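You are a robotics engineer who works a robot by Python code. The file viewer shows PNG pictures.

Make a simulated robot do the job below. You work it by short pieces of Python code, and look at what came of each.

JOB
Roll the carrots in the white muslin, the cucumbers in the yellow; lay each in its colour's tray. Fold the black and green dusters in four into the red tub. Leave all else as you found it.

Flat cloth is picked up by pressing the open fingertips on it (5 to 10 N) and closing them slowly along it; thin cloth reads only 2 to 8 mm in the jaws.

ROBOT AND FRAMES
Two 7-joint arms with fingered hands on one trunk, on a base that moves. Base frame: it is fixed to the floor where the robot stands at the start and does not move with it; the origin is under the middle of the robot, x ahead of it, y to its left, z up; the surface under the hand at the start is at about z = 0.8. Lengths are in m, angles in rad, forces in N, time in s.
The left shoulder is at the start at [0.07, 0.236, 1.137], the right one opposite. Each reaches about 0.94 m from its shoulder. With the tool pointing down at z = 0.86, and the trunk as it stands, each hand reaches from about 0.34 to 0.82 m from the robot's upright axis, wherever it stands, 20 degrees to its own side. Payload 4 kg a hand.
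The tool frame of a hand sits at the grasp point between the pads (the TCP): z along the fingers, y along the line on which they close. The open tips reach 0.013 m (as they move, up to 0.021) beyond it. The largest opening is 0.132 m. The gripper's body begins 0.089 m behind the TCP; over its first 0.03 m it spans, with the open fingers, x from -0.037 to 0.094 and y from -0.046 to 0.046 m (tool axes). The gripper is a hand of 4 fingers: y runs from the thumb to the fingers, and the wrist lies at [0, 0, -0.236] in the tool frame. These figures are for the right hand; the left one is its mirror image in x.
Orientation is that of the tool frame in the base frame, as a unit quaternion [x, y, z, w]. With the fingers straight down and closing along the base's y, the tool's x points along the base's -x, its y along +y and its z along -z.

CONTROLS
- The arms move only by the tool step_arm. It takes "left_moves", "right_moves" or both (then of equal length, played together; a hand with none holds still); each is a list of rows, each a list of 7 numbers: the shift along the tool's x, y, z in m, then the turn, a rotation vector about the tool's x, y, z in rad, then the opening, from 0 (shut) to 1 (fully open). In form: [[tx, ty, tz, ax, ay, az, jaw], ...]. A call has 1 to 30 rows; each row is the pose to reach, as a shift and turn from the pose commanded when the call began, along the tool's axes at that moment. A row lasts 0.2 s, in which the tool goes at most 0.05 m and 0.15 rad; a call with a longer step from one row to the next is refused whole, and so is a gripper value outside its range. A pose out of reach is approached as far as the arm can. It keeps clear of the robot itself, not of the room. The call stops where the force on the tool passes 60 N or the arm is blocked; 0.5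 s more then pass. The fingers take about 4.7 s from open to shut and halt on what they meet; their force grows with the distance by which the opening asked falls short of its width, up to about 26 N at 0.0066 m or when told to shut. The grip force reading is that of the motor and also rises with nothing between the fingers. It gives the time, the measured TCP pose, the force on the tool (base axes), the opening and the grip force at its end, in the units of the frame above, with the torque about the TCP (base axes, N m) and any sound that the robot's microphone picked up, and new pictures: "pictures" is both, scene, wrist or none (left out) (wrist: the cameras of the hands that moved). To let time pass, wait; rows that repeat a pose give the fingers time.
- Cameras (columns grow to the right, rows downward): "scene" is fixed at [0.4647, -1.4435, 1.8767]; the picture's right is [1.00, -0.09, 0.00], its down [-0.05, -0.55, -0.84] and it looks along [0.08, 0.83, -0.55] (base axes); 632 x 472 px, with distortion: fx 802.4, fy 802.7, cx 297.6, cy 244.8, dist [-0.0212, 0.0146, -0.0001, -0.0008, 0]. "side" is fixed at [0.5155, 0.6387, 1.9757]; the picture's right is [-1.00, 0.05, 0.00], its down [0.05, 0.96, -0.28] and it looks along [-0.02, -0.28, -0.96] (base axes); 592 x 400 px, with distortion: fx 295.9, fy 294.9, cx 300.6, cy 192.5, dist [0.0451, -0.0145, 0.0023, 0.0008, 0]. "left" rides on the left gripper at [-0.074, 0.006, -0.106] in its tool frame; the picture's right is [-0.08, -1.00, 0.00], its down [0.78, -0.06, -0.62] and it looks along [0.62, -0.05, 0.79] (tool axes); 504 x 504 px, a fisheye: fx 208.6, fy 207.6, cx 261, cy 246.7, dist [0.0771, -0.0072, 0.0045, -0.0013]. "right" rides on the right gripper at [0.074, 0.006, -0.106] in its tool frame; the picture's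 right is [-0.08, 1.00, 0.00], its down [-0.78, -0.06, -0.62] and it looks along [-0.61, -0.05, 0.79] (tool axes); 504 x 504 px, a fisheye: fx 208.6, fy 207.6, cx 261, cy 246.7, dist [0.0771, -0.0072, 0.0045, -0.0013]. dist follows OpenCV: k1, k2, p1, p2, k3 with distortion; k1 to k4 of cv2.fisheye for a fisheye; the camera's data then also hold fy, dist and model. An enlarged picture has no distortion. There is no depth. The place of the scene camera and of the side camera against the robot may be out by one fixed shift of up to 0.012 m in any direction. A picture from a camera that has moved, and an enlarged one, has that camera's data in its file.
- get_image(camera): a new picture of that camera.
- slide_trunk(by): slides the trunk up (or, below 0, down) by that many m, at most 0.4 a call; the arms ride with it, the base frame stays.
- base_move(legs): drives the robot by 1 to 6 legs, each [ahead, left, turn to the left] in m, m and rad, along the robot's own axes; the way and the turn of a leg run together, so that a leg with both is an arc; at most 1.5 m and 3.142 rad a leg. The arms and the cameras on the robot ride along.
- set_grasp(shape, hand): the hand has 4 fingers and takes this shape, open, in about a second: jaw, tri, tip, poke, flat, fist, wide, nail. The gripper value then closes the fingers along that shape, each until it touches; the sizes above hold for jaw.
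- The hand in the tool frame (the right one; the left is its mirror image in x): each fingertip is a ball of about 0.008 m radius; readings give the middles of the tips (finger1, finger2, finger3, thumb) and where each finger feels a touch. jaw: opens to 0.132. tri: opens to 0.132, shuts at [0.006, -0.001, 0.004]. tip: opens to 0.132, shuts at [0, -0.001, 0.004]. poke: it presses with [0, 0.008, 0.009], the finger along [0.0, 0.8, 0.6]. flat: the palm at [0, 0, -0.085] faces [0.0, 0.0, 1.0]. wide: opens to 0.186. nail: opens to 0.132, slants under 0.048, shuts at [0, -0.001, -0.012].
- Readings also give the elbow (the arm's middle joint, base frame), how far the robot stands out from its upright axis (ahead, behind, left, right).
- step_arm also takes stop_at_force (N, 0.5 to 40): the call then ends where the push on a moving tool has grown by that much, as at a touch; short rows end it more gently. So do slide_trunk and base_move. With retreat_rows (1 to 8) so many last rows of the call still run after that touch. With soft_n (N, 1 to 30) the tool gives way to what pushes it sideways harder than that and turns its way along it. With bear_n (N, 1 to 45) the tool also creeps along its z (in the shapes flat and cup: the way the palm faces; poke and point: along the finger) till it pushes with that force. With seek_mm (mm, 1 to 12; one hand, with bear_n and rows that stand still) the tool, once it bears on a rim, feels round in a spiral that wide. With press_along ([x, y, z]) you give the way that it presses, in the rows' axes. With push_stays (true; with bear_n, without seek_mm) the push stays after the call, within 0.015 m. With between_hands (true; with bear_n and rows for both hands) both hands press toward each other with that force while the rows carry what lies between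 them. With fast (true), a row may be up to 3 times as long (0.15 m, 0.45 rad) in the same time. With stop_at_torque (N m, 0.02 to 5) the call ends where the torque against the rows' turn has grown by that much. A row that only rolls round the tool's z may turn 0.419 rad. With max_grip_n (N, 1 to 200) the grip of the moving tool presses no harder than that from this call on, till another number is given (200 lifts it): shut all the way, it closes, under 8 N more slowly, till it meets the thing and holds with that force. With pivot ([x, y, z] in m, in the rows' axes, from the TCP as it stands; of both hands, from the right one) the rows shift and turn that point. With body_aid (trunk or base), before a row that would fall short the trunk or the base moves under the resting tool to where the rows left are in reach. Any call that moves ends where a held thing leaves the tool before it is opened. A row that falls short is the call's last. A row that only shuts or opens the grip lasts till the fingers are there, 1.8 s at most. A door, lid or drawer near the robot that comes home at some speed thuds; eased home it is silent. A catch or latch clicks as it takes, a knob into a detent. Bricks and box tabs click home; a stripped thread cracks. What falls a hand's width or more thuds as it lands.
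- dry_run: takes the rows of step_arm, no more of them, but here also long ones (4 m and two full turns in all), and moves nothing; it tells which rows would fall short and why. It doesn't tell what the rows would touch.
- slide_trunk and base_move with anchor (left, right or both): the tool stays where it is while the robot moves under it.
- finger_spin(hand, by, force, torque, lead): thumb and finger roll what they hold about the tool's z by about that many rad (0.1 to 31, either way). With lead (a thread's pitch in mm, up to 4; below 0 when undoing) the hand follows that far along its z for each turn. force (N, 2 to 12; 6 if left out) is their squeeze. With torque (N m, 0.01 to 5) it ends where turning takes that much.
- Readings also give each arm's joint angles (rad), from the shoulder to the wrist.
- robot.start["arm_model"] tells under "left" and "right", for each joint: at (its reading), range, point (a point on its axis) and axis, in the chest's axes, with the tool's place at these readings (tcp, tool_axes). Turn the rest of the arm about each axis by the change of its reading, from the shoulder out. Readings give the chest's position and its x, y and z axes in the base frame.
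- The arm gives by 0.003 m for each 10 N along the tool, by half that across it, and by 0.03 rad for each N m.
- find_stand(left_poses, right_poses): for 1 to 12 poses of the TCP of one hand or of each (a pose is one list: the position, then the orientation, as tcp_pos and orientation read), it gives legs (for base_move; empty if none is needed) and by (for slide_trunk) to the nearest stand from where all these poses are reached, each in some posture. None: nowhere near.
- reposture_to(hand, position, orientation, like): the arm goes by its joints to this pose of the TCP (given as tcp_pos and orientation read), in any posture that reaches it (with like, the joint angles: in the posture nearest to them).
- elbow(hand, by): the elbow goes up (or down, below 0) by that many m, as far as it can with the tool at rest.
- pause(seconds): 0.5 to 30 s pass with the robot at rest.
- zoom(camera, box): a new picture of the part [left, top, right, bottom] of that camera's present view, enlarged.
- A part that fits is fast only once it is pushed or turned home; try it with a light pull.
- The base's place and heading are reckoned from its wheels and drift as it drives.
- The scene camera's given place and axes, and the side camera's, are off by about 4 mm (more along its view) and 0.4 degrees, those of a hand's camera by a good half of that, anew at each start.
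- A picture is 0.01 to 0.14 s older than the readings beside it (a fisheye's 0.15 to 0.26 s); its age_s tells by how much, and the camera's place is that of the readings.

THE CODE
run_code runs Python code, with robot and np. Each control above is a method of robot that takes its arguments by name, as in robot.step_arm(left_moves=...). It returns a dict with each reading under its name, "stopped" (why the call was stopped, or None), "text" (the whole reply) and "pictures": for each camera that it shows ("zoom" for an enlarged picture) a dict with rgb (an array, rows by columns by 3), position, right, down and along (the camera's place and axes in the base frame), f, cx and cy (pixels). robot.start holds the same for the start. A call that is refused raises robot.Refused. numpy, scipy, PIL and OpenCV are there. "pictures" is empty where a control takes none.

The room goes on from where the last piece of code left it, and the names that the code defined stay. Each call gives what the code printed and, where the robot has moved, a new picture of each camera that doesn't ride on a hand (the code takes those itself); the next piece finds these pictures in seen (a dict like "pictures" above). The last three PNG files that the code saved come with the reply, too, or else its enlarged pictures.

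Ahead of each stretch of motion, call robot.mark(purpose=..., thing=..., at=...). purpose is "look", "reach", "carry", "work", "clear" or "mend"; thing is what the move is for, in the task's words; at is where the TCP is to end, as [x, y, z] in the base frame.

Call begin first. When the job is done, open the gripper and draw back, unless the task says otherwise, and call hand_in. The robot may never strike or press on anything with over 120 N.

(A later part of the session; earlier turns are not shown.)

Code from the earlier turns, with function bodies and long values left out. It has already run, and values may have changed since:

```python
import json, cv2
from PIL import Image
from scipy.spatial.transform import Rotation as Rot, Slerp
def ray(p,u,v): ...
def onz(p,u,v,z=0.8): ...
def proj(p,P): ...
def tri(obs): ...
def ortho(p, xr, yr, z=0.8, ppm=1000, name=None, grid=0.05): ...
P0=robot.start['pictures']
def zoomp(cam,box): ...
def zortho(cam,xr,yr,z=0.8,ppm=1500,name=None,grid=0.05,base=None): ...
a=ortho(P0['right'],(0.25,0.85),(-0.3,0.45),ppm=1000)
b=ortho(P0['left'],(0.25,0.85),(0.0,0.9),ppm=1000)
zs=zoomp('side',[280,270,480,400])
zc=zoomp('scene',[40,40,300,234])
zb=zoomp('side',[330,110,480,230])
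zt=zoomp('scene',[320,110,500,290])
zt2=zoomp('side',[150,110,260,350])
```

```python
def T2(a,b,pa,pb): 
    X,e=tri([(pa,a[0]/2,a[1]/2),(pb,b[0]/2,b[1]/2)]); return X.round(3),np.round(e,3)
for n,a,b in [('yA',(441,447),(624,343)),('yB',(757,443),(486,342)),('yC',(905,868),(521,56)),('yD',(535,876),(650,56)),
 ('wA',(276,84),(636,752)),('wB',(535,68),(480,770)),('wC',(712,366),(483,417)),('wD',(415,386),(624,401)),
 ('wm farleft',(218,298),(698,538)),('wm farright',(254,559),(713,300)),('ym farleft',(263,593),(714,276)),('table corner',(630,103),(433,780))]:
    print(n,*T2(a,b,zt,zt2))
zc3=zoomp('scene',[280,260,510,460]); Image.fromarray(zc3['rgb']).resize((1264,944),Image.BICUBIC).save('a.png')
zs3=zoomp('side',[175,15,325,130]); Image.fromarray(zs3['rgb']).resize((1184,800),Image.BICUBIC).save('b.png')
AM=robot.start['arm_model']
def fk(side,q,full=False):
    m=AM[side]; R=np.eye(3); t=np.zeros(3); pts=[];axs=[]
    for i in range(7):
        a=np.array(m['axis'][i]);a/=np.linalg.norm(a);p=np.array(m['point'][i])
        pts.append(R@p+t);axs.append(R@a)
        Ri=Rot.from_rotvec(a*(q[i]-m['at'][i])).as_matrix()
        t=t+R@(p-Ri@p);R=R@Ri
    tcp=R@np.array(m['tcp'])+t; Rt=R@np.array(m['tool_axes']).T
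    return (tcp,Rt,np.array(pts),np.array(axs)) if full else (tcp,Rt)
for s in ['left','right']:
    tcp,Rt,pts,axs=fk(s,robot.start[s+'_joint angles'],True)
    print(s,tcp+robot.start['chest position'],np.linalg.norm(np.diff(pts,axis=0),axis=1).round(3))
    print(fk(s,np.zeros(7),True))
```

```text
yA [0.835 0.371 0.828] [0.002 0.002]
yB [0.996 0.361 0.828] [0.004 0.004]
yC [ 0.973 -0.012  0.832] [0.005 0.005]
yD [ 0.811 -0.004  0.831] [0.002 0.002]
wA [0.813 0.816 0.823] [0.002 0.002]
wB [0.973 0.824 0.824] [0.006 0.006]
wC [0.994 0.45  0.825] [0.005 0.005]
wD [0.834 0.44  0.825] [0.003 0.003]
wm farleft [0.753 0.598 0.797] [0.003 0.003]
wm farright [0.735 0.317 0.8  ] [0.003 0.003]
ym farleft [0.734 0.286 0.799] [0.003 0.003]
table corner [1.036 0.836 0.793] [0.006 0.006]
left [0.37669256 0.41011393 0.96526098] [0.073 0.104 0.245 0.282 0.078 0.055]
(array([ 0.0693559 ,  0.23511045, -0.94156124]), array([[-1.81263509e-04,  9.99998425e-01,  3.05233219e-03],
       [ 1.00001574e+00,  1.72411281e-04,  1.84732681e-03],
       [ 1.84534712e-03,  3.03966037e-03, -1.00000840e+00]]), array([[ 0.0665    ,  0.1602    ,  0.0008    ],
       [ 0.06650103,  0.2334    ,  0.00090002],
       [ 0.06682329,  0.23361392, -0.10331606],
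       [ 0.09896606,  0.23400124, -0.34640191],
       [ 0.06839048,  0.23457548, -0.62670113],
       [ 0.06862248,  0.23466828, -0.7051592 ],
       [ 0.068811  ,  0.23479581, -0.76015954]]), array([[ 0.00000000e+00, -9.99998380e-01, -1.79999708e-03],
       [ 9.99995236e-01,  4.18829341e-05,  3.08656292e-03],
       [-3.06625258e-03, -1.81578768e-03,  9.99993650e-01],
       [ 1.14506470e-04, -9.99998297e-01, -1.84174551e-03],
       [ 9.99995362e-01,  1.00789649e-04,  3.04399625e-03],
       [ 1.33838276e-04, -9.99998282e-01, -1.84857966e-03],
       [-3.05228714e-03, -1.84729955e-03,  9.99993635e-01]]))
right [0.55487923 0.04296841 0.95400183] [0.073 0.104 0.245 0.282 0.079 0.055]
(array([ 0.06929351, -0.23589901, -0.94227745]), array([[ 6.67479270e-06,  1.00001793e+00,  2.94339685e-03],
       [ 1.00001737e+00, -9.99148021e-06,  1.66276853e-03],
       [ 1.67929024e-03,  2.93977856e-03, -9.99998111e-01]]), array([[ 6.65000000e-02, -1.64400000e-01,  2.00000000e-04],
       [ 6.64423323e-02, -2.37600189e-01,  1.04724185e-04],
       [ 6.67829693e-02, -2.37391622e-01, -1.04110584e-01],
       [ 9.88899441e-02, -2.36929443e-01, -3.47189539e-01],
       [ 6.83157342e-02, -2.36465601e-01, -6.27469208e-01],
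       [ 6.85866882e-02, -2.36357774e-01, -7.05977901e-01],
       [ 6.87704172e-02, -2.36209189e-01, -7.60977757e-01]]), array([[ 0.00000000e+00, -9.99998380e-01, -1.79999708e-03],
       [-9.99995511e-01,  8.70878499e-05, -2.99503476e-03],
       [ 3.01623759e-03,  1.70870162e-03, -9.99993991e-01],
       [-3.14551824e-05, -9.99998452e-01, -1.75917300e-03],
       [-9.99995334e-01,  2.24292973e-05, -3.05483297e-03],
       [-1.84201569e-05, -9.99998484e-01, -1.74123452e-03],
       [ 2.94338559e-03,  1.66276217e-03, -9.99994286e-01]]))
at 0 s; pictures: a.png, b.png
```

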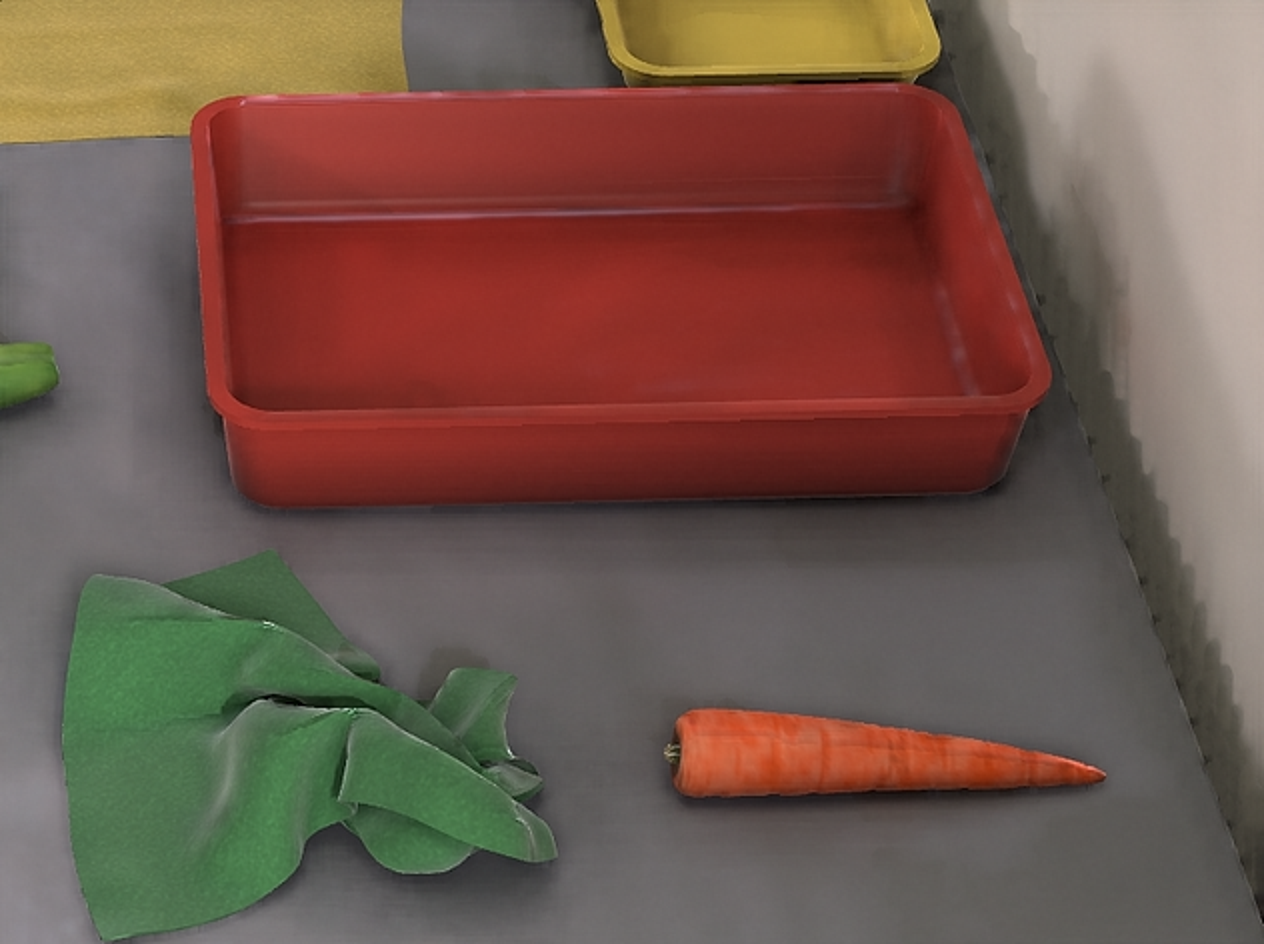

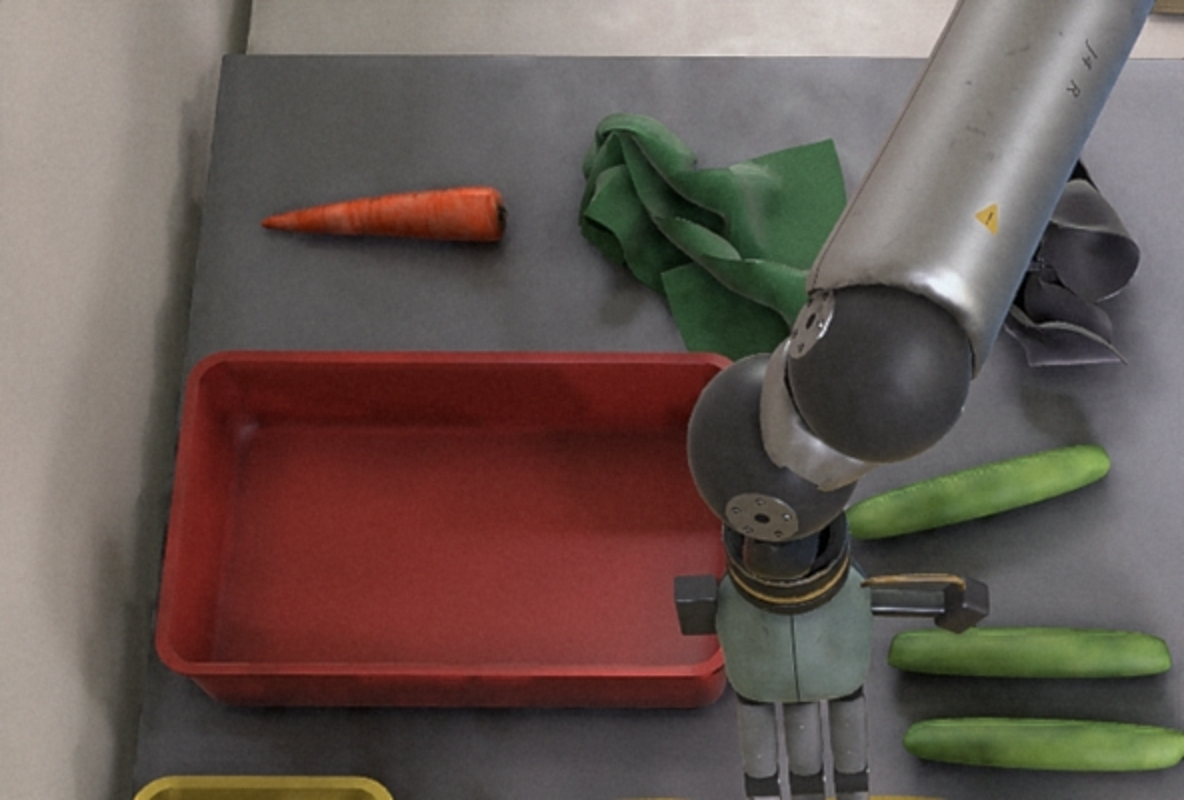

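```python
for n,a,b in [('tub far-left',(950,82),(150,672)),('tub far-right',(1062,412),(190,351)),('tub near-left',(190,98),(735,678)),
  ('c3 tip',(1104,775),(263,224)),('c3 stem',(668,753),(506,213)),('green corner',(105,940),(833,140))]:
    print(n,*T2(a,b,zc3,zs3))
for uv in [(190,98),(205,422),(1062,412),(950,82)]: print(onz(zc3,uv[0]/2,uv[1]/2,0.872).round(3))
for uv in [(225,222),(915,207)]: print('floor',onz(zc3,uv[0]/2,uv[1]/2,0.803).round(3))
for uv in [(680,753),(1104,775)]: print('c3',onz(zc3,uv[0]/2,uv[1]/2,0.817 if uv[0]<700 else 0.804).round(3))
for uv in [(500,214),(263,224)]: print('c3 side',onz(zs3,uv[0]/2,uv[1]/2,0.817 if uv[0]>400 else 0.804).round(3))
for uv in [(138,171),(407,173),(134,387),(414,359)]: print('c12 side',onz(zs,uv[0]/2,uv[1]/2,0.817 if uv[0]<200 else 0.804).round(3))
for uv in [(998,539),(724,562),(1005,451)]: print('c12 scene',onz(zc,uv[0]/2,uv[1]/2,0.817 if uv[0]>800 else 0.804).round(3))

S=dict(robot.start)
def upd(r):
    for k,v in r.items():
        if k not in('pictures',): S[k]=v
    return r
def Rz(a): return Rot.from_euler('z',a,degrees=True)
RDOWN=Rot.from_quat([0,1,0,0])
def ori(yaw,lean=0,leandir=0):
    # yaw: turn of the tool about the vertical (0: fingers on +y side, thumb on -y). lean: tip leans toward heading leandir
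    ax=np.array([np.sin(np.radians(leandir)),-np.cos(np.radians(leandir)),0])
    return Rot.from_rotvec(ax*np.radians(lean))*Rz(yaw)*RDOWN
CMD={s:[np.array(S[s+'_tcp_pos']),Rot.from_quat(S[s+'_orientation']),1.0] for s in('left','right')}
def rel(side,p,R,j):
    p0,R0,_=CMD[side]
    return list(map(float,np.r_[R0.inv().apply(np.array(p)-p0),(R0.inv()*R).as_rotvec(),j]))
def dry(side,p,R):
    return robot.dry_run(**{side+'_moves':[rel(side,p,R,1)]})['text']
for lean in (0,15,25,35):
    print(lean,dry('right',[0.80,-0.432,0.815],ori(-5,lean,-5)))
```

```text
tub far-left [ 0.955 -0.063  0.863] [0.003 0.003]
tub far-right [ 0.941 -0.294  0.862] [0.004 0.004]
tub near-left [ 0.603 -0.041  0.861] [0.002 0.002]
c3 tip [ 0.92  -0.442  0.806] [0.002 0.002]
c3 stem [ 0.751 -0.429  0.821] [0.002 0.002]
green corner [ 0.529 -0.49   0.808] [0.001 0.001]
[ 0.6   -0.057  0.872]
[ 0.585 -0.281  0.872]
[ 0.932 -0.306  0.872]
[ 0.947 -0.077  0.872]
floor [ 0.616 -0.061  0.803]
floor [ 0.938 -0.079  0.803]
c3 [ 0.754 -0.426  0.817]
c3 [ 0.918 -0.44   0.804]
c3 side [ 0.758 -0.432  0.817]
c3 side [ 0.923 -0.445  0.804]
c12 side [0.51  0.697 0.817]
c12 side [0.343 0.708 0.804]
c12 side [0.519 0.819 0.817]
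c12 side [0.349 0.814 0.804]
c12 scene [0.506 0.683 0.817]
c12 scene [0.34  0.694 0.804]
c12 scene [0.515 0.807 0.817]
0 right hand would fall short: row 1 (row 1: joint 3 at its end (1 is at the shoulder); short by 0.17 m and 0.017 rad; no clear posture reaches the last pose from here; it does with the base 0.2 m ahead and 0.0 to the left; it does with the tool turned by [-0.052, -0.524, 0.0] rad about the base axes; with body_aid the robot looks for a place from which the rows are in reach)
right fingertips at the last pose, as now bent (base frame): [[0.782, -0.357, 0.81], [0.805, -0.36, 0.81], [0.827, -0.362, 0.81], [0.791, -0.508, 0.811]]
15 right hand would fall short: row 1 (row 1: joint 3 at its end (1 is at the shoulder); short by 0.025 m and 0.0 rad; another posture of the arm reaches the last pose; with body_aid the robot looks for a place from which the rows are in reach)
right fingertips at the last pose, as now bent (base frame): [[0.784, -0.358, 0.804], [0.806, -0.36, 0.81], [0.828, -0.362, 0.816], [0.792, -0.508, 0.811]]
25 every row is in reach
right fingertips at the last pose, as now bent (base frame): [[0.786, -0.358, 0.801], [0.807, -0.36, 0.811], [0.827, -0.362, 0.82], [0.793, -0.508, 0.811]]
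35 every row is in reach
right fingertips at the last pose, as now bent (base frame): [[0.789, -0.358, 0.798], [0.807, -0.36, 0.811], [0.826, -0.362, 0.824], [0.794, -0.508, 0.811]]
at 0 s; pictures: scene, side
```

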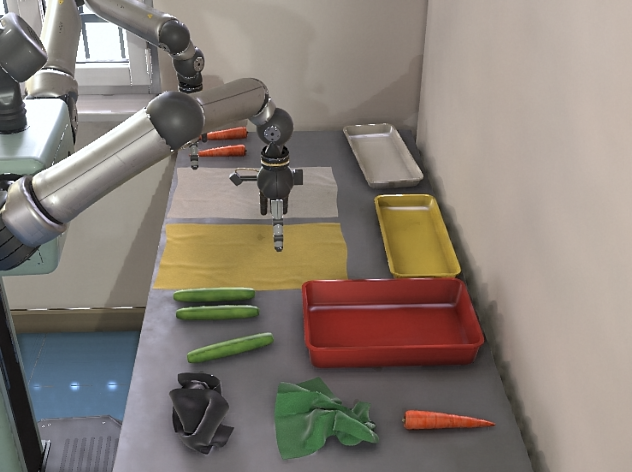

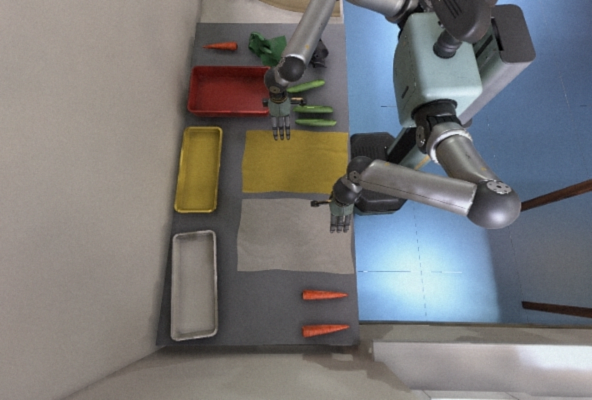

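```python
im=cv2.resize(zb['rgb'],None,fx=2,fy=2,interpolation=cv2.INTER_CUBIC)
for z,col in[(0.1,(255,0,0)),(0.25,(0,255,0))]:
    a=0.28;t=a*np.tan(np.pi/8)
    pts=np.array([[a,t],[t,a],[-t,a],[-a,t],[-a,-t],[-t,-a],[t,-a],[a,-t]])
    uv=proj(zb,np.c_[pts,np.full(8,z)])*2
    cv2.polylines(im,[uv.astype(np.int32)],True,col,1)
Image.fromarray(im).save('a.png')
zl=zoomp('left',[250,200,420,400]); Image.fromarray(zl['rgb']).resize((1008,1008),Image.BICUBIC).save('b.png')
print(zl['position'])
```

```text
[0.4522 0.4171 1.0663]
at 0 s; pictures: a.png, b.png
```

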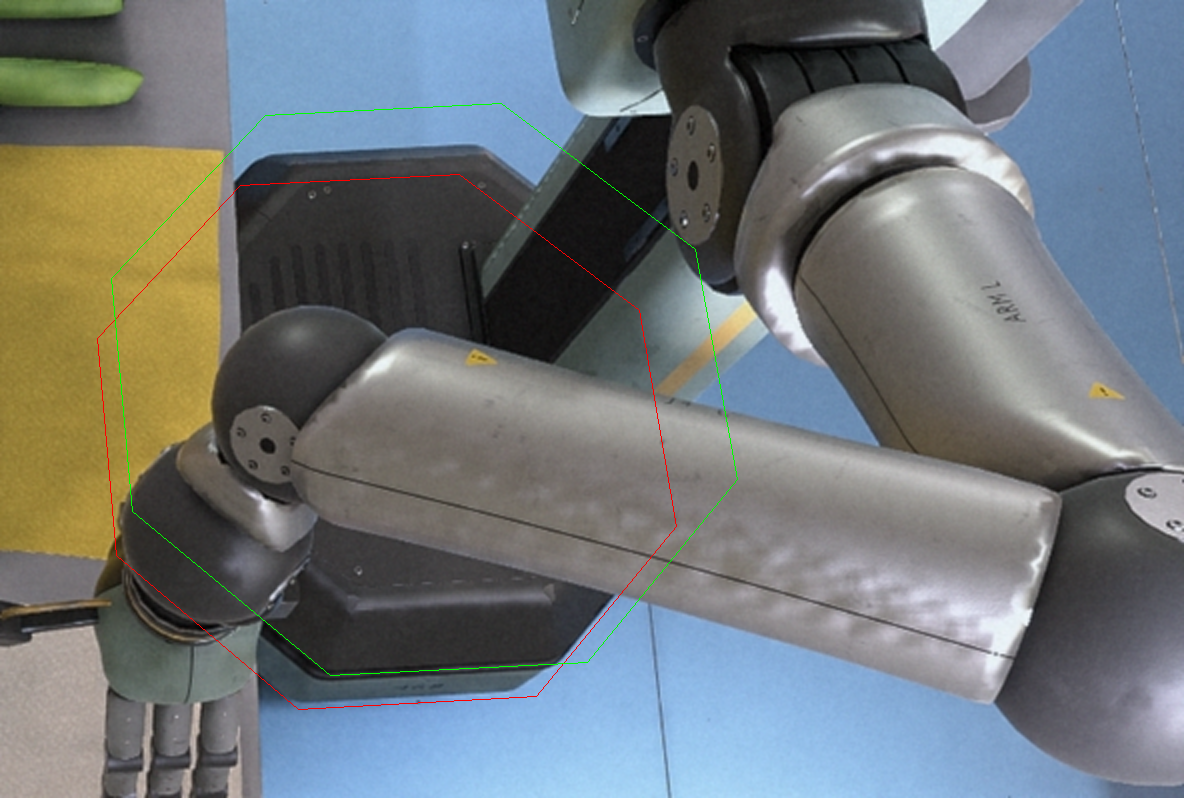

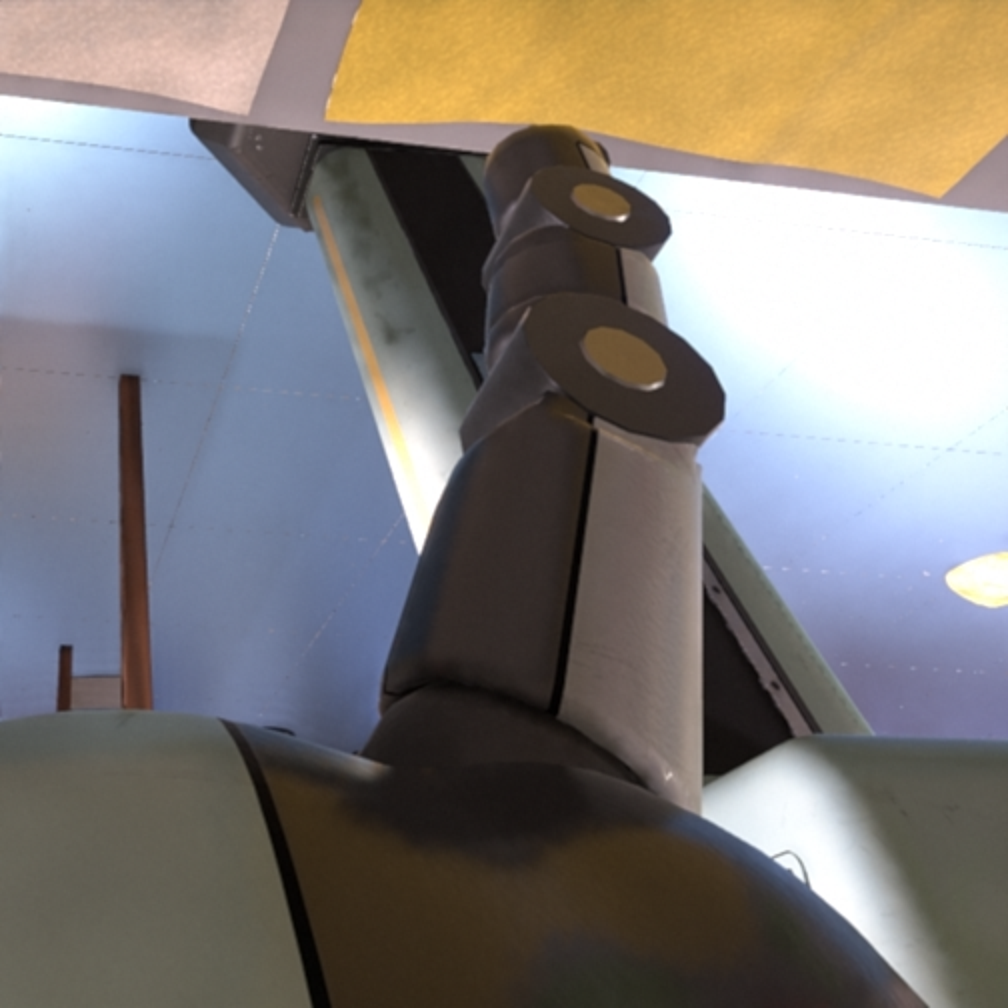

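```python
def pose(p,R): return list(map(float,np.r_[p,R.as_quat()]))
print(robot.find_stand(left_poses=[pose([0.90,0.63,0.84],ori(90))])['text'])
print(robot.find_stand(left_poses=[pose([0.90,0.18,0.84],ori(90))],right_poses=[pose([0.90,0.0,0.84],ori(90))])['text'])
print(robot.find_stand(left_poses=[pose([0.73,0.54,0.81],ori(86)),pose([0.34,0.57,0.81],ori(86))],right_poses=[pose([0.715,0.38,0.81],ori(86)),pose([0.33,0.41,0.81],ori(86))])['text'])
print(robot.find_stand(left_poses=[pose([0.73,0.54,0.81],ori(86)),pose([0.34,0.57,0.81],ori(86)),pose([0.90,0.63,0.84],ori(90,20,0))],right_poses=[pose([0.715,0.38,0.81],ori(86)),pose([0.33,0.41,0.81],ori(86))])['text'])
print(robot.find_stand(left_poses=[pose([0.71,0.22,0.81],ori(86)),pose([0.32,0.26,0.81],ori(86))],right_poses=[pose([0.70,0.06,0.81],ori(86)),pose([0.31,0.10,0.81],ori(86))])['text'])
```

```text
legs: [[0.3, 0.225, 0.0]]
by: 0.0
legs: [[0.3, 0.0, 0.0]]
by: 0.0
legs: [[0.3, 0.3, 0.0]]
by: 0.2
legs: [[0.3, 0.3, 0.0]]
by: 0.2
legs: [[0.225, 0.075, 0.0]]
by: 0.2
at 0 s; pictures: scene, side
```

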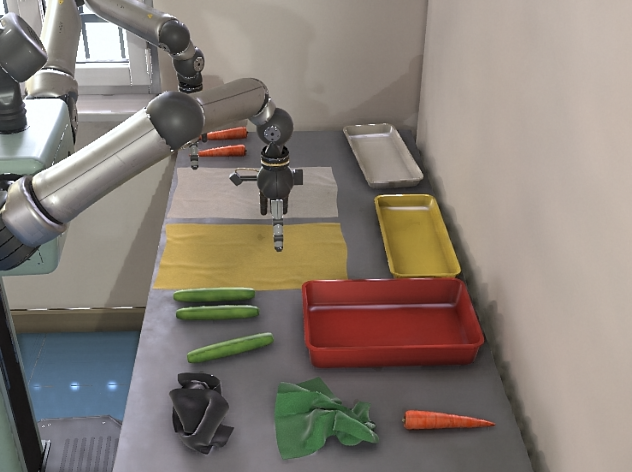

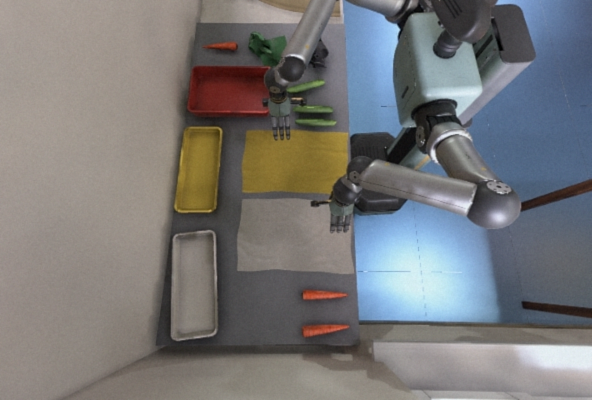

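```python
print(robot.find_stand(left_poses=[pose([1.3,0.3,0.9],ori(90))])['text'])
print(robot.find_stand(left_poses=[pose([0.5,1.4,0.9],ori(90))])['text'])
from scipy.optimize import least_squares
def ik(side,p,R,chest,q0,heading=0,elb=None,w=0.02):
    Rh=Rz(heading); pl=Rh.inv().apply(np.array(p)-chest); Rl=Rh.inv()*R
    lo,hi=np.array(AM[side]['range']).T
    def f(q):
        t,Rt,pts,_=fk(side,q,True)
        e=[(t-pl)*10,(Rot.from_matrix(Rt)*Rl.inv()).as_rotvec()*2]
        e.append((q-q0)*w*0.2)
        if elb is not None: e.append((pts[3]-Rh.inv().apply(np.array(elb)-chest))*w*3)
        return np.concatenate(e)
    s=least_squares(f,np.clip(q0,lo+0.031,hi-0.031),bounds=(lo+0.03,hi-0.03))
    t,Rt,pts,_=fk(side,s.x,True)
    return s.x,np.linalg.norm(t-pl),np.linalg.norm((Rot.from_matrix(Rt)*Rl.inv()).as_rotvec()),Rh.apply(pts[3])+chest
def sols(side,p,R,chest,heading=0,n=25):
    lo,hi=np.array(AM[side]['range']).T; out=[];rng=np.random.default_rng(0)
    for i in range(n):
        q,e,a,el=ik(side,p,R,np.array(chest),lo+(hi-lo)*rng.random(7),heading,w=0.002)
        if e<0.002 and a<0.01: out.append((q,el))
    return out
np.set_printoptions(precision=3,suppress=True,linewidth=160)
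for side,p,R in [('left',[0.34,0.57,0.81],ori(86)),('left',[0.73,0.54,0.81],ori(86)),('right',[0.715,0.38,0.81],ori(86)),('right',[0.33,0.41,0.81],ori(86))]:
    o=sols(side,p,R,[0.1,0.3,1.137]); print(side,p,len(o))
    for q,el in sorted(o,key=lambda t:t[1][2])[::max(1,len(o)//5)]: print('  ',q,el)
```

```text
legs: None
by: None
legs: None
by: None
left [0.34, 0.57, 0.81] 0
left [0.73, 0.54, 0.81] 8
   [ 1.649  0.512 -1.783  1.183 -1.436  0.132 -0.968] [0.484 0.677 1.157]
   [ 1.649  0.512 -1.783  1.183 -1.436  0.132 -0.968] [0.484 0.677 1.157]
   [ 1.649  0.512 -1.783  1.183 -1.436  0.132 -0.968] [0.484 0.677 1.157]
   [ 1.649  0.512 -1.783  1.183 -1.436  0.132 -0.968] [0.484 0.677 1.157]
   [ 1.651  0.511 -1.787  1.184 -1.434  0.134 -0.967] [0.484 0.677 1.158]
   [ 2.004  0.341 -2.536  1.363 -0.838  0.556 -0.61 ] [0.48  0.633 1.256]
   [ 2.005 -0.315  2.536  1.364  0.83   0.559  0.442] [0.482 0.443 1.257]
   [ 2.005 -0.315  2.536  1.364  0.83   0.559  0.442] [0.482 0.443 1.257]
right [0.715, 0.38, 0.81] 5
   [ 0.842 -0.371 -0.487  1.038  0.366 -1.959 -2.824] [0.423 0.203 0.947]
   [ 1.63  -0.371 -1.964  0.485 -1.424  0.393 -0.627] [0.48  0.215 1.145]
   [ 1.63  -0.371 -1.964  0.485 -1.424  0.393 -0.627] [0.48  0.215 1.145]
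   [ 1.868 -0.349 -2.453  0.911 -0.854  0.791 -0.069] [0.479 0.2   1.209]
   [ 1.908 -0.363 -2.536  0.961 -0.713  0.83   0.047] [0.475 0.202 1.219]
right [0.33, 0.41, 0.81] 2
   [ 1.651 -0.263 -1.661  2.054 -1.436  0.021  0.813] [0.493 0.183 1.162]
   [ 2.185 -0.371 -1.928  2.113 -0.787  0.216  0.963] [0.428 0.216 1.309]
at 0 s; pictures: scene, side
```

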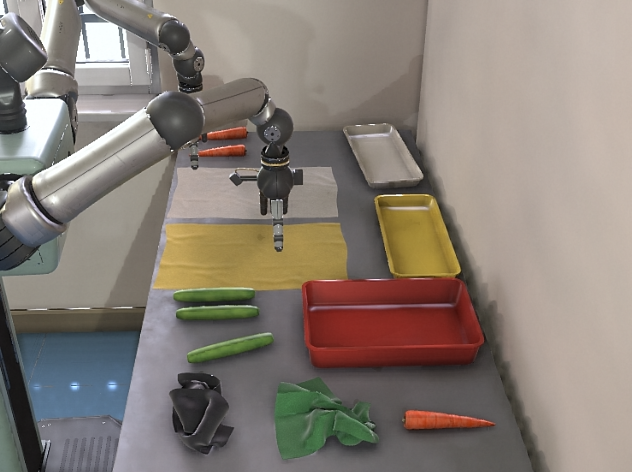

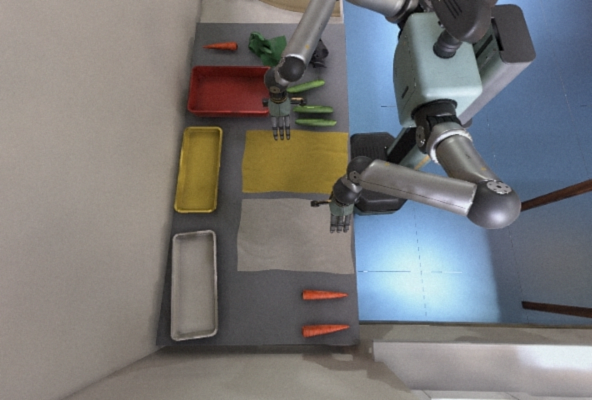

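```python
for p in [[0.3,-1.4,1.0],[0.0,-1.8,1.0],[-0.5,0.2,1.0],[1.0,0.3,0.9],[1.1,0.3,0.9],[1.2,0.3,0.9],[0.5,1.0,0.9],[0.5,1.15,0.9],[0.5,1.3,0.9],[0.6,0.1,0.5],[0.8,0.1,0.4]]:
    print(p,robot.find_stand(left_poses=[pose(p,ori(90))])['text'].replace('\n',' '))
```

```text
[0.3, -1.4, 1.0] legs: [[0.0, -1.2, 0.0]] by: 0.2
[0.0, -1.8, 1.0] legs: [[-0.225, -1.2, 0.0], [0.0, 0.0, -1.571]] by: 0.0
[-0.5, 0.2, 1.0] legs: [[0.0, 0.0, 0.262]] by: 0.0
[1.0, 0.3, 0.9] legs: [[0.225, 0.075, 0.0], [0.0, 0.0, -0.524]] by: 0.0
[1.1, 0.3, 0.9] legs: None by: None
[1.2, 0.3, 0.9] legs: None by: None
[0.5, 1.0, 0.9] legs: [[0.15, 0.3, 0.0]] by: 0.0
[0.5, 1.15, 0.9] legs: [[0.15, 0.45, 0.0]] by: 0.0
[0.5, 1.3, 0.9] legs: [[0.15, 0.525, 0.0]] by: 0.0
[0.6, 0.1, 0.5] legs: [[0.075, 0.0, 0.0]] by: -0.1
[0.8, 0.1, 0.4] legs: [[0.225, 0.0, 0.0], [0.0, 0.0, -0.524]] by: -0.1
at 0 s; pictures: scene, side
```

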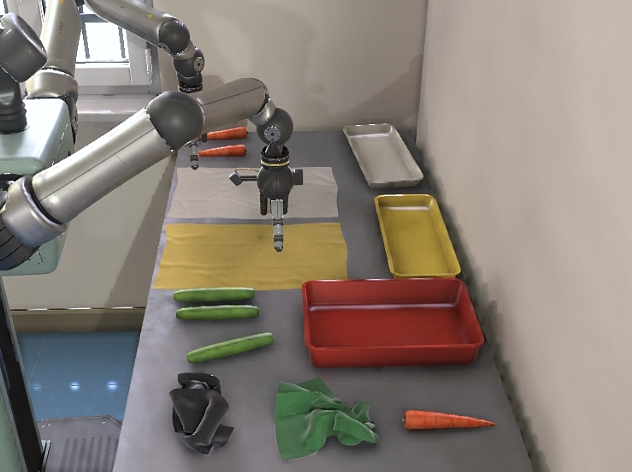

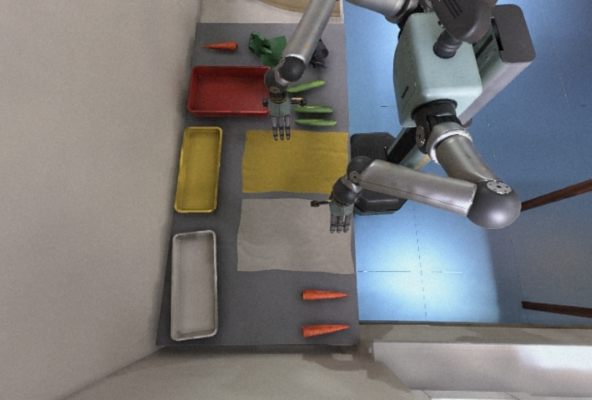

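```python
AX={s:np.array(AM[s]['axis'])/np.linalg.norm(AM[s]['axis'],axis=1)[:,None] for s in AM}
PT={s:np.array(AM[s]['point']) for s in AM}
KM={s:[np.array([[0,-a[2],a[1]],[a[2],0,-a[0]],[-a[1],a[0],0]]) for a in AX[s]] for s in AM}
LIM={s:np.array(AM[s]['range']).T for s in AM}
def fk2(s,q):
    R=np.eye(3);t=np.zeros(3);pts=np.zeros((7,3));axs=np.zeros((7,3));at=AM[s]['at']
    for i in range(7):
        p=PT[s][i];pts[i]=R@p+t;axs[i]=R@AX[s][i];K=KM[s][i];d=q[i]-at[i]
        Ri=np.eye(3)+np.sin(d)*K+(1-np.cos(d))*K@K
        t=t+R@(p-Ri@p);R=R@Ri
    return R@AM[s]['tcp']+t,R@np.array(AM[s]['tool_axes']).T,pts,axs
def ik2(s,pl,Rl,q,it=40,k=0.15):
    lo,hi=LIM[s];mid=(lo+hi)/2;half=(hi-lo)/2;q=np.array(q,float)
    for n in range(it):
        t,R,pts,axs=fk2(s,q);E=Rl@R.T
        e=np.r_[pl-t,0.15*np.array([E[2,1]-E[1,2],E[0,2]-E[2,0],E[1,0]-E[0,1]])]
        J=np.vstack([np.cross(axs,t-pts).T,0.3*axs.T])
        u=(q-mid)/half;g=-u**7/half
        W=np.diag(1/(1+30*u**12))
        Jp=W@J.T@np.linalg.inv(J@W@J.T+1e-4*np.eye(6))
        dq=Jp@e+(k*(np.eye(7)-Jp@J)@g if n<it-4 else 0)
        m=np.abs(dq).max()
        if m>0.3:dq*=0.3/m
        q=np.clip(q+dq,lo+.01,hi-.01)
    t,R,pts,axs=fk2(s,q)
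    return q,np.linalg.norm(pl-t)+0.2*np.linalg.norm(Rl-R),pts[3]
def trystand(poses,b,verbose=False):
    ch=np.array([b[0]+0.003,b[1]+0.002,b[2]]);Rh=Rz(b[3]);res=[]
    for s,p,R in poses:
        q0={'left':[1.5,0.8,-1.5,1.5,-0.9,0.4,-1],'right':[1.5,0.8,-1.5,1.5,-0.9,0.4,0]}[s]
        q,e,el=ik2(s,Rh.inv().apply(np.array(p)-ch),(Rh.inv()*R).as_matrix(),q0)
        lo,hi=LIM[s];m=np.minimum(q-lo,hi-q).min();el=Rh.apply(el)+ch
        res.append((m if e<0.003 else -e,el))
        if verbose:print(s,p,q,round(e,4),el)
    return min(r[0] for r in res),max(r[1][1] for r in res)
WP=[('left',[0.34,0.57,0.81],ori(86)),('left',[0.73,0.54,0.81],ori(86)),('right',[0.715,0.38,0.81],ori(86)),('right',[0.33,0.41,0.81],ori(86))]
out=[]
for bx in(0,0.05,0.1,0.15):
  for by in(0.3,0.36,0.42):
    for bz in(1.137,1.22,1.3,1.38):
      for h in (0,12):
        out.append(((bx,by,bz,h),trystand(WP,(bx,by,bz,h))))
for o in sorted(out,key=lambda o:-o[1][0])[:25]:print(o[0],np.round(o[1],3))
```

```text
(0.15, 0.36, 1.38, 12) [0.258 0.851]
(0.15, 0.42, 1.38, 0) [0.258 0.835]
(0.15, 0.36, 1.38, 0) [0.232 0.856]
(0.15, 0.3, 1.38, 12) [0.225 0.838]
(0.1, 0.3, 1.3, 12) [0.22  0.834]
(0.1, 0.42, 1.38, 0) [0.215 0.839]
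(0.1, 0.36, 1.3, 12) [0.203 0.836]
(0.15, 0.42, 1.38, 12) [0.183 0.841]
(0.15, 0.42, 1.3, 12) [0.16  0.808]
(0.1, 0.42, 1.3, 0) [0.151 0.811]
(0.15, 0.36, 1.3, 12) [0.117 0.836]
(0.1, 0.36, 1.3, 0) [0.113 0.838]
(0.15, 0.3, 1.3, 12) [0.113 0.844]
(0.05, 0.42, 1.3, 0) [0.079 0.825]
(0.15, 0.42, 1.3, 0) [0.069 0.779]
(0.05, 0.42, 1.22, 0) [0.066 0.817]
(0.1, 0.42, 1.22, 12) [0.061 0.813]
(0.1, 0.42, 1.3, 12) [0.058 0.824]
(0.15, 0.3, 1.3, 0) [0.03  0.851]
(0.1, 0.36, 1.22, 12) [0.029 0.83 ]
(0.15, 0.36, 1.3, 0) [0.028 0.832]
(0.1, 0.3, 1.22, 12) [0.026 0.834]
(0.05, 0.36, 1.22, 0) [0.026 0.833]
(0.05, 0.3, 1.137, 12) [-0.009  0.823]
(0.05, 0.36, 1.137, 12) [-0.019  0.831]
at 0 s; pictures: none, as the robot has not moved
```

```python
WP2=WP+[('left',[0.455,0.695,0.815],ori(-3)),('left',[0.465,0.815,0.815],ori(0)),('left',[0.57,0.47,0.815],ori(86)),('right',[0.57,0.45,0.82],ori(82,25,86))]
out=[]
for bx in(0.05,0.1,0.15,0.2):
  for by in(0.15,0.2,0.25,0.3):
    for bz in(1.137,1.22,1.3,1.38):
      for h in (0,12,24):
        out.append(((bx,by,bz,h),trystand(WP2,(bx,by,bz,h))))
for o in sorted(out,key=lambda o:-o[1][0])[:30]:print(o[0],np.round(o[1],3))
```

```text
(0.1, 0.3, 1.3, 12) [0.206 0.872]
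(0.15, 0.3, 1.38, 12) [0.162 0.872]
(0.2, 0.3, 1.38, 24) [0.154 0.87 ]
(0.15, 0.3, 1.3, 24) [0.126 0.869]
(0.15, 0.25, 1.3, 24) [0.116 0.819]
(0.2, 0.3, 1.3, 24) [0.116 0.883]
(0.15, 0.3, 1.3, 12) [0.113 0.885]
(0.2, 0.3, 1.38, 12) [0.113 0.884]
(0.1, 0.25, 1.3, 12) [0.102 0.823]
(0.15, 0.25, 1.38, 12) [0.079 0.823]
(0.2, 0.25, 1.3, 24) [0.079 0.833]
(0.2, 0.25, 1.38, 24) [0.076 0.821]
(0.15, 0.25, 1.3, 12) [0.062 0.836]
(0.15, 0.25, 1.22, 24) [0.061 0.826]
(0.1, 0.25, 1.22, 12) [0.058 0.831]
(0.2, 0.3, 1.38, 0) [0.053 0.881]
(0.15, 0.2, 1.3, 24) [0.032 0.779]
(0.15, 0.3, 1.3, 0) [0.03  0.883]
(0.15, 0.3, 1.22, 24) [0.029 0.876]
(0.2, 0.3, 1.3, 12) [0.027 0.892]
(0.1, 0.3, 1.22, 12) [0.026 0.88 ]
(0.2, 0.25, 1.38, 12) [0.025 0.835]
(0.15, 0.2, 1.22, 24) [0.02  0.784]
(0.2, 0.2, 1.38, 24) [0.01  0.771]
(0.2, 0.2, 1.3, 24) [0.01  0.784]
(0.1, 0.2, 1.22, 12) [-0.004  0.787]
(0.2, 0.2, 1.22, 24) [-0.005  0.79 ]
(0.1, 0.3, 1.137, 24) [-0.005  0.856]
(0.15, 0.15, 1.3, 24) [-0.007  0.735]
(0.15, 0.2, 1.3, 12) [-0.007  0.787]
at 0 s; pictures: none, as the robot has not moved
```

```python
LOG=[]
def cur(s): return np.array(S[s+'_tcp_pos'],float),Rot.from_quat(S[s+'_orientation'])
JAW={'left':1.0,'right':1.0}
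def J(w): return float(np.clip(w/0.132,0,1))
def dense(s,wps,blend=0.06,start=None):
    # wps: list of (pos, Rot or None); returns densely sampled, corner-rounded path
    p0,R0=start or cur(s); P=[p0];Rs=[R0]
    for w in wps:
        P.append(np.array(w[0],float) if w[0] is not None else P[-1]); Rs.append(w[1] if len(w)>1 and w[1] is not None else Rs[-1])
    P=np.array(P); n=len(P); sl=Slerp(np.arange(n),Rot.concatenate(Rs))
    L=np.linalg.norm(np.diff(P,axis=0),axis=1)+1e-9
    ts=np.linspace(0,n-1,200*(n-1)+1); X=np.stack([np.interp(ts,np.arange(n),P[:,k]) for k in range(3)],1)
    for i in range(1,n-1):
        fa=min(0.5,blend/L[i-1]); fb=min(0.5,blend/L[i])
        A=P[i]+(P[i-1]-P[i])*fa; B=P[i]+(P[i+1]-P[i])*fb
        m=(ts>=i-fa)&(ts<=i+fb); u=np.where(ts[m]<i,0.5*(ts[m]-(i-fa))/fa,0.5+0.5*(ts[m]-i)/fb)[:,None]
        X[m]=(1-u)**2*A+2*u*(1-u)*P[i]+u**2*B
    return X,sl(ts)
def cost(X,R,v,w):
    d=np.linalg.norm(np.diff(X,axis=0),axis=1)/v; a=(R[:-1].inv()*R[1:]).magnitude()/w
    return np.r_[0,np.cumsum(np.maximum(d,a)+1e-9)]
def prof(n,ease):
    sp=np.ones(n)
    if ease and n>=4:
        sp[0]=0.55;sp[-1]=0.4;sp[-2]=0.75
    return np.cumsum(sp)/sp.sum(),sp.sum()
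def plan(left=None,right=None,jl=None,jr=None,v=0.044,w=0.135,blend=0.06,ease=True,nmin=1,sync=False):
    D={s:dense(s,x,blend) for s,x in(('left',left),('right',right)) if x is not None}
    C={s:cost(*D[s],v,w) for s in D}
    if sync and len(D)==2:
        c=np.r_[0,np.cumsum(np.maximum(np.diff(C['left']),np.diff(C['right'])))];C={s:c for s in D}
    tot=max(c[-1] for c in C.values()); n=max(nmin,int(np.ceil(tot)))
    while prof(n,ease)[1]<tot:n+=1
    f=prof(n,ease)[0]; out={}
    for s in D:
        X,R=D[s]; idx=np.minimum(np.searchsorted(C[s],f*C[s][-1]-1e-9),len(X)-1); idx[-1]=len(X)-1
        j={'left':jl,'right':jr}[s]; j=JAW[s] if j is None else j
        out[s]=[(X[i],R[int(i)],(j((k+1)/n) if callable(j) else j)) for k,i in enumerate(idx)]
    return out
def torows(s,seq):
    p0,R0=cur(s)
    return [list(map(float,np.r_[R0.inv().apply(p-p0),(R0.inv()*R).as_rotvec(),j])) for p,R,j in seq]
def brief(r=None):
    print('t',S['time'],'stopped',S.get('stopped'),'base',S['robot x, y, heading'],'chest z',S['chest position'][2])
    for s in('left','right'):
        print(' ',s,S[s+'_tcp_pos'],'F',S[s+'_ft_force'],'open',S[s+'_opening'],'grip',S[s+'_gripper_force'],'elb',S[s+'_elbow'],'q',S[s+'_joint angles'])
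def run(pl,check=True,pictures='none',quiet=False,**kw):
    n=len(next(iter(pl.values()))); r=None
    k=int(np.ceil(n/30)); cuts=np.linspace(0,n,k+1).round().astype(int)
    for a,b in zip(cuts[:-1],cuts[1:]):
        args={s+'_moves':torows(s,pl[s][a:b]) for s in pl}
        if check:
            t=robot.dry_run(**args)['text']
            if 'every row is in reach' not in t: print(t); raise RuntimeError('out of reach')
        r=upd(robot.step_arm(pictures=pictures,**args,**kw)); LOG.append(r['text'])
        for s in pl: JAW[s]=pl[s][b-1][2]
        if r['stopped']: break
    if not quiet: brief()
    return r
def chk(pl):
    n=len(next(iter(pl.values()))); st=max(1,int(np.ceil(n/30)))
    t=robot.dry_run(**{s+'_moves':torows(s,pl[s][::-1][::st][::-1]) for s in pl})['text']
    print(n,'rows:',t.split('\n')[0] if 'every row' in t else t)
def mark(purpose,thing,at): robot.mark(purpose=purpose,thing=thing,at=[float(round(x,3)) for x in at])
def drive(x,y,h):
    bx,by,bh=S['robot x, y, heading']; dh=np.radians(h)-bh
    d=Rot.from_euler('z',-bh).apply([x-bx,y-by,0])[:2]
    if abs(dh)>1e-3:
        M=np.array([[np.sin(dh),-(1-np.cos(dh))],[1-np.cos(dh),np.sin(dh)]])/dh; d=np.linalg.solve(M,d)
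    r=upd(robot.base_move(legs=[[float(d[0]),float(d[1]),float(dh)]])); LOG.append(r['text']); brief(); return r
trystand([('right',[0.81,-0.434,0.815],ori(-5)),('left',[0.465,0.815,0.815],ori(0)),('left',[0.455,0.695,0.815],ori(-3)),('left',[0.62,0.47,0.815],ori(86))],(0.15,0,1.137,0),True)
mark('reach','carrots',[0.707,0.044,0.95])
r=drive(0.15,0.0,0); print(r['text'])
```

```text
right [0.81, -0.434, 0.815] [ 1.765  0.562 -2.239  0.798 -1.268  0.505  0.345] 0.0 [ 0.524 -0.4    1.178]
left [0.465, 0.815, 0.815] [ 2.529  1.205 -2.556  0.684 -1.249  1.342 -2.992] 0.7567 [0.321 0.553 1.239]
left [0.455, 0.695, 0.815] [-0.534  2.383 -0.892  1.657  0.027  0.592 -2.706] 0.0 [0.356 0.492 1.331]
left [0.62, 0.47, 0.815] [ 2.082  1.21  -2.275  1.742 -1.326  0.137 -1.154] 0.0 [0.356 0.552 1.192]
t 2.1 stopped None base [0.1515, 0.0022, -0.001] chest z 1.137
  left [0.5303, 0.4129, 0.9609] F [-0.2, 0.1, -0.1] open 0.1318 grip 0.0 elb [0.2599, 0.507, 1.3548] q [-0.031, 2.246, 0.058, 2.224, -1.126, 0.529, -2.337]
  right [0.708, 0.045, 0.95] F [0.0, -0.4, -0.3] open 0.1318 grip 0.1 elb [0.5199, -0.1831, 1.309] q [2.135, -0.066, -2.061, 1.318, -1.21, 0.677, 1.37]
time: 2.1
left_tcp_pos: [0.5303, 0.4129, 0.9609]
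left_orientation: [0.002, 1.0, -0.002, -0.001]
left_ft_force: [-0.2, 0.1, -0.1]
left_ft_torque: [-0.02, -0.04, -0.01]
left_opening: 0.1318
left_gripper_force: 0.0
left_shape: jaw
left_fingertips: [[-0.0233, 0.0741, 0.0052], [0.0001, 0.0739, 0.0054], [0.0231, 0.0741, 0.0049], [-0.0004, -0.0764, 0.004]]
left_joint angles: [-0.031, 2.246, 0.058, 2.224, -1.126, 0.529, -2.337]
left_elbow: [0.2599, 0.507, 1.3548]
right_tcp_pos: [0.708, 0.045, 0.95]
right_orientation: [0.004, 1.0, -0.003, -0.004]
right_ft_force: [0.0, -0.4, -0.3]
right_ft_torque: [0.08, 0.0, -0.01]
right_opening: 0.1318
right_gripper_force: 0.1
right_shape: jaw
right_fingertips: [[0.0232, 0.0741, 0.0049], [-0.0008, 0.0741, 0.0055], [-0.023, 0.0745, 0.0049], [0.0, -0.0755, 0.0041]]
right_joint angles: [2.135, -0.066, -2.061, 1.318, -1.21, 0.677, 1.37]
right_elbow: [0.5199, -0.1831, 1.309]
trunk travel left (down, up): [-0.616, 0.324]
robot x, y, heading: [0.1515, 0.0022, -0.001]
stands out: [0.61, 0.29, 0.59, 0.3]
chest position: [0.1544, 0.0035, 1.137]
chest axes: [[1.0, -0.0008, -0.0031], [0.0008, 1.0, -0.0018], [0.0031, 0.0018, 1.0]]
at 2 s; pictures: scene, side
```

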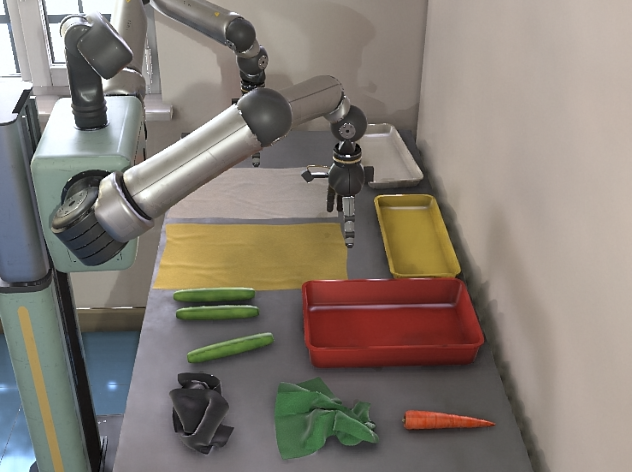

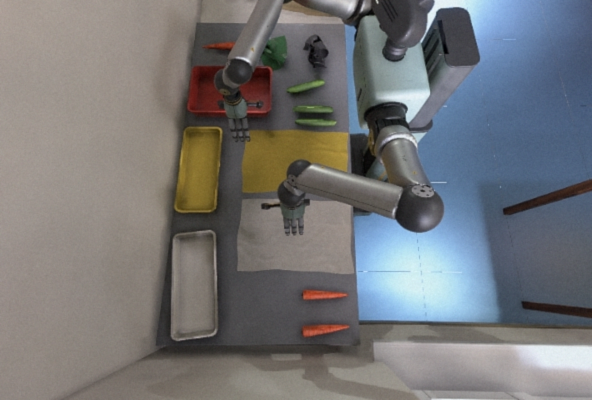

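```python
for yaw in (0,179):
    pl=plan(left=[([0.465,0.812,0.89],ori(yaw)),([0.465,0.812,0.815],None)],jl=J(0.06)); chk(pl)
pl=plan(right=[([0.81,-0.36,0.95],ori(-4)),([0.812,-0.434,0.89],ori(-5)),([0.812,-0.434,0.815],None)],jr=J(0.06)); chk(pl)
for q,el in sols('left',[0.465,0.815,0.815],ori(0),S['chest position'],n=40): print(q,el)
```

```text
13 rows: every row is in reach
27 rows: every row is in reach
15 rows: every row is in reach
[ 2.506  1.055  2.487  1.091 -0.31   0.875 -2.972] [0.332 0.548 1.249]
[ 2.457  1.014  2.405  1.107 -0.103  0.887 -2.818] [0.343 0.543 1.253]
[-0.595  1.958 -0.373  0.982 -0.806  0.784  2.93 ] [0.312 0.563 1.222]
[-0.636  2.087 -0.654  1.091 -0.31   0.875 -2.972] [0.332 0.548 1.248]
[-0.636  2.087 -0.654  1.091 -0.31   0.875 -2.972] [0.332 0.548 1.248]
[-0.636  2.087 -0.654  1.091 -0.31   0.875 -2.972] [0.332 0.548 1.248]
[ 1.686  0.953  1.812  0.597  1.436  0.317 -1.563] [0.397 0.538 1.152]
[-1.006  2.218 -1.005  0.997  0.762  0.796 -2.166] [0.389 0.53  1.226]
[-0.699  1.855 -0.024  0.844 -1.122  0.643  2.666] [0.307 0.57  1.193]
[ 1.894  0.927  1.988  0.809  1.181  0.602 -1.815] [0.401 0.532 1.186]
[ 2.026  0.921  2.071  0.92   0.969  0.723 -1.998] [0.396 0.53  1.208]
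[ 0.428  0.78   0.992  1.108 -0.001 -1.977  0.4  ] [0.332 0.5   0.938]
[-0.9    2.206 -0.937  1.057  0.527  0.848 -2.349] [0.378 0.531 1.24 ]
[-0.832  2.192 -0.886  1.085  0.356  0.871 -2.478] [0.369 0.533 1.247]
[ 2.376  0.971  2.312  1.103  0.171  0.885 -2.616] [0.358 0.537 1.252]
[-0.596  1.956 -0.368  0.98  -0.812  0.782  2.925] [0.312 0.563 1.222]
[ 2.173  0.926  2.159  1.02   0.683  0.817 -2.228] [0.385 0.53  1.231]
[-1.01   2.219 -1.008  0.994  0.77   0.794 -2.16 ] [0.389 0.53  1.225]
[-1.122  1.772  0.729  0.633 -1.402  0.373  2.399] [0.312 0.573 1.157]
[-0.882  1.8    0.332  0.733 -1.289  0.51   2.513] [0.308 0.573 1.172]
[-0.594  1.963 -0.386  0.988 -0.79   0.789  2.943] [0.313 0.562 1.223]
[ 0.428  0.78   0.992  1.108 -0.    -1.977  0.4  ] [0.332 0.5   0.938]
[ 0.428  0.78   0.992  1.108 -0.001 -1.977  0.4  ] [0.332 0.5   0.938]
[-0.592  1.974 -0.413  1.    -0.753  0.799  2.972] [0.314 0.561 1.226]
[ 1.923  1.373 -2.257  0.596 -1.436  0.318  2.362] [0.314 0.573 1.152]
at 2 s; pictures: scene, side
```

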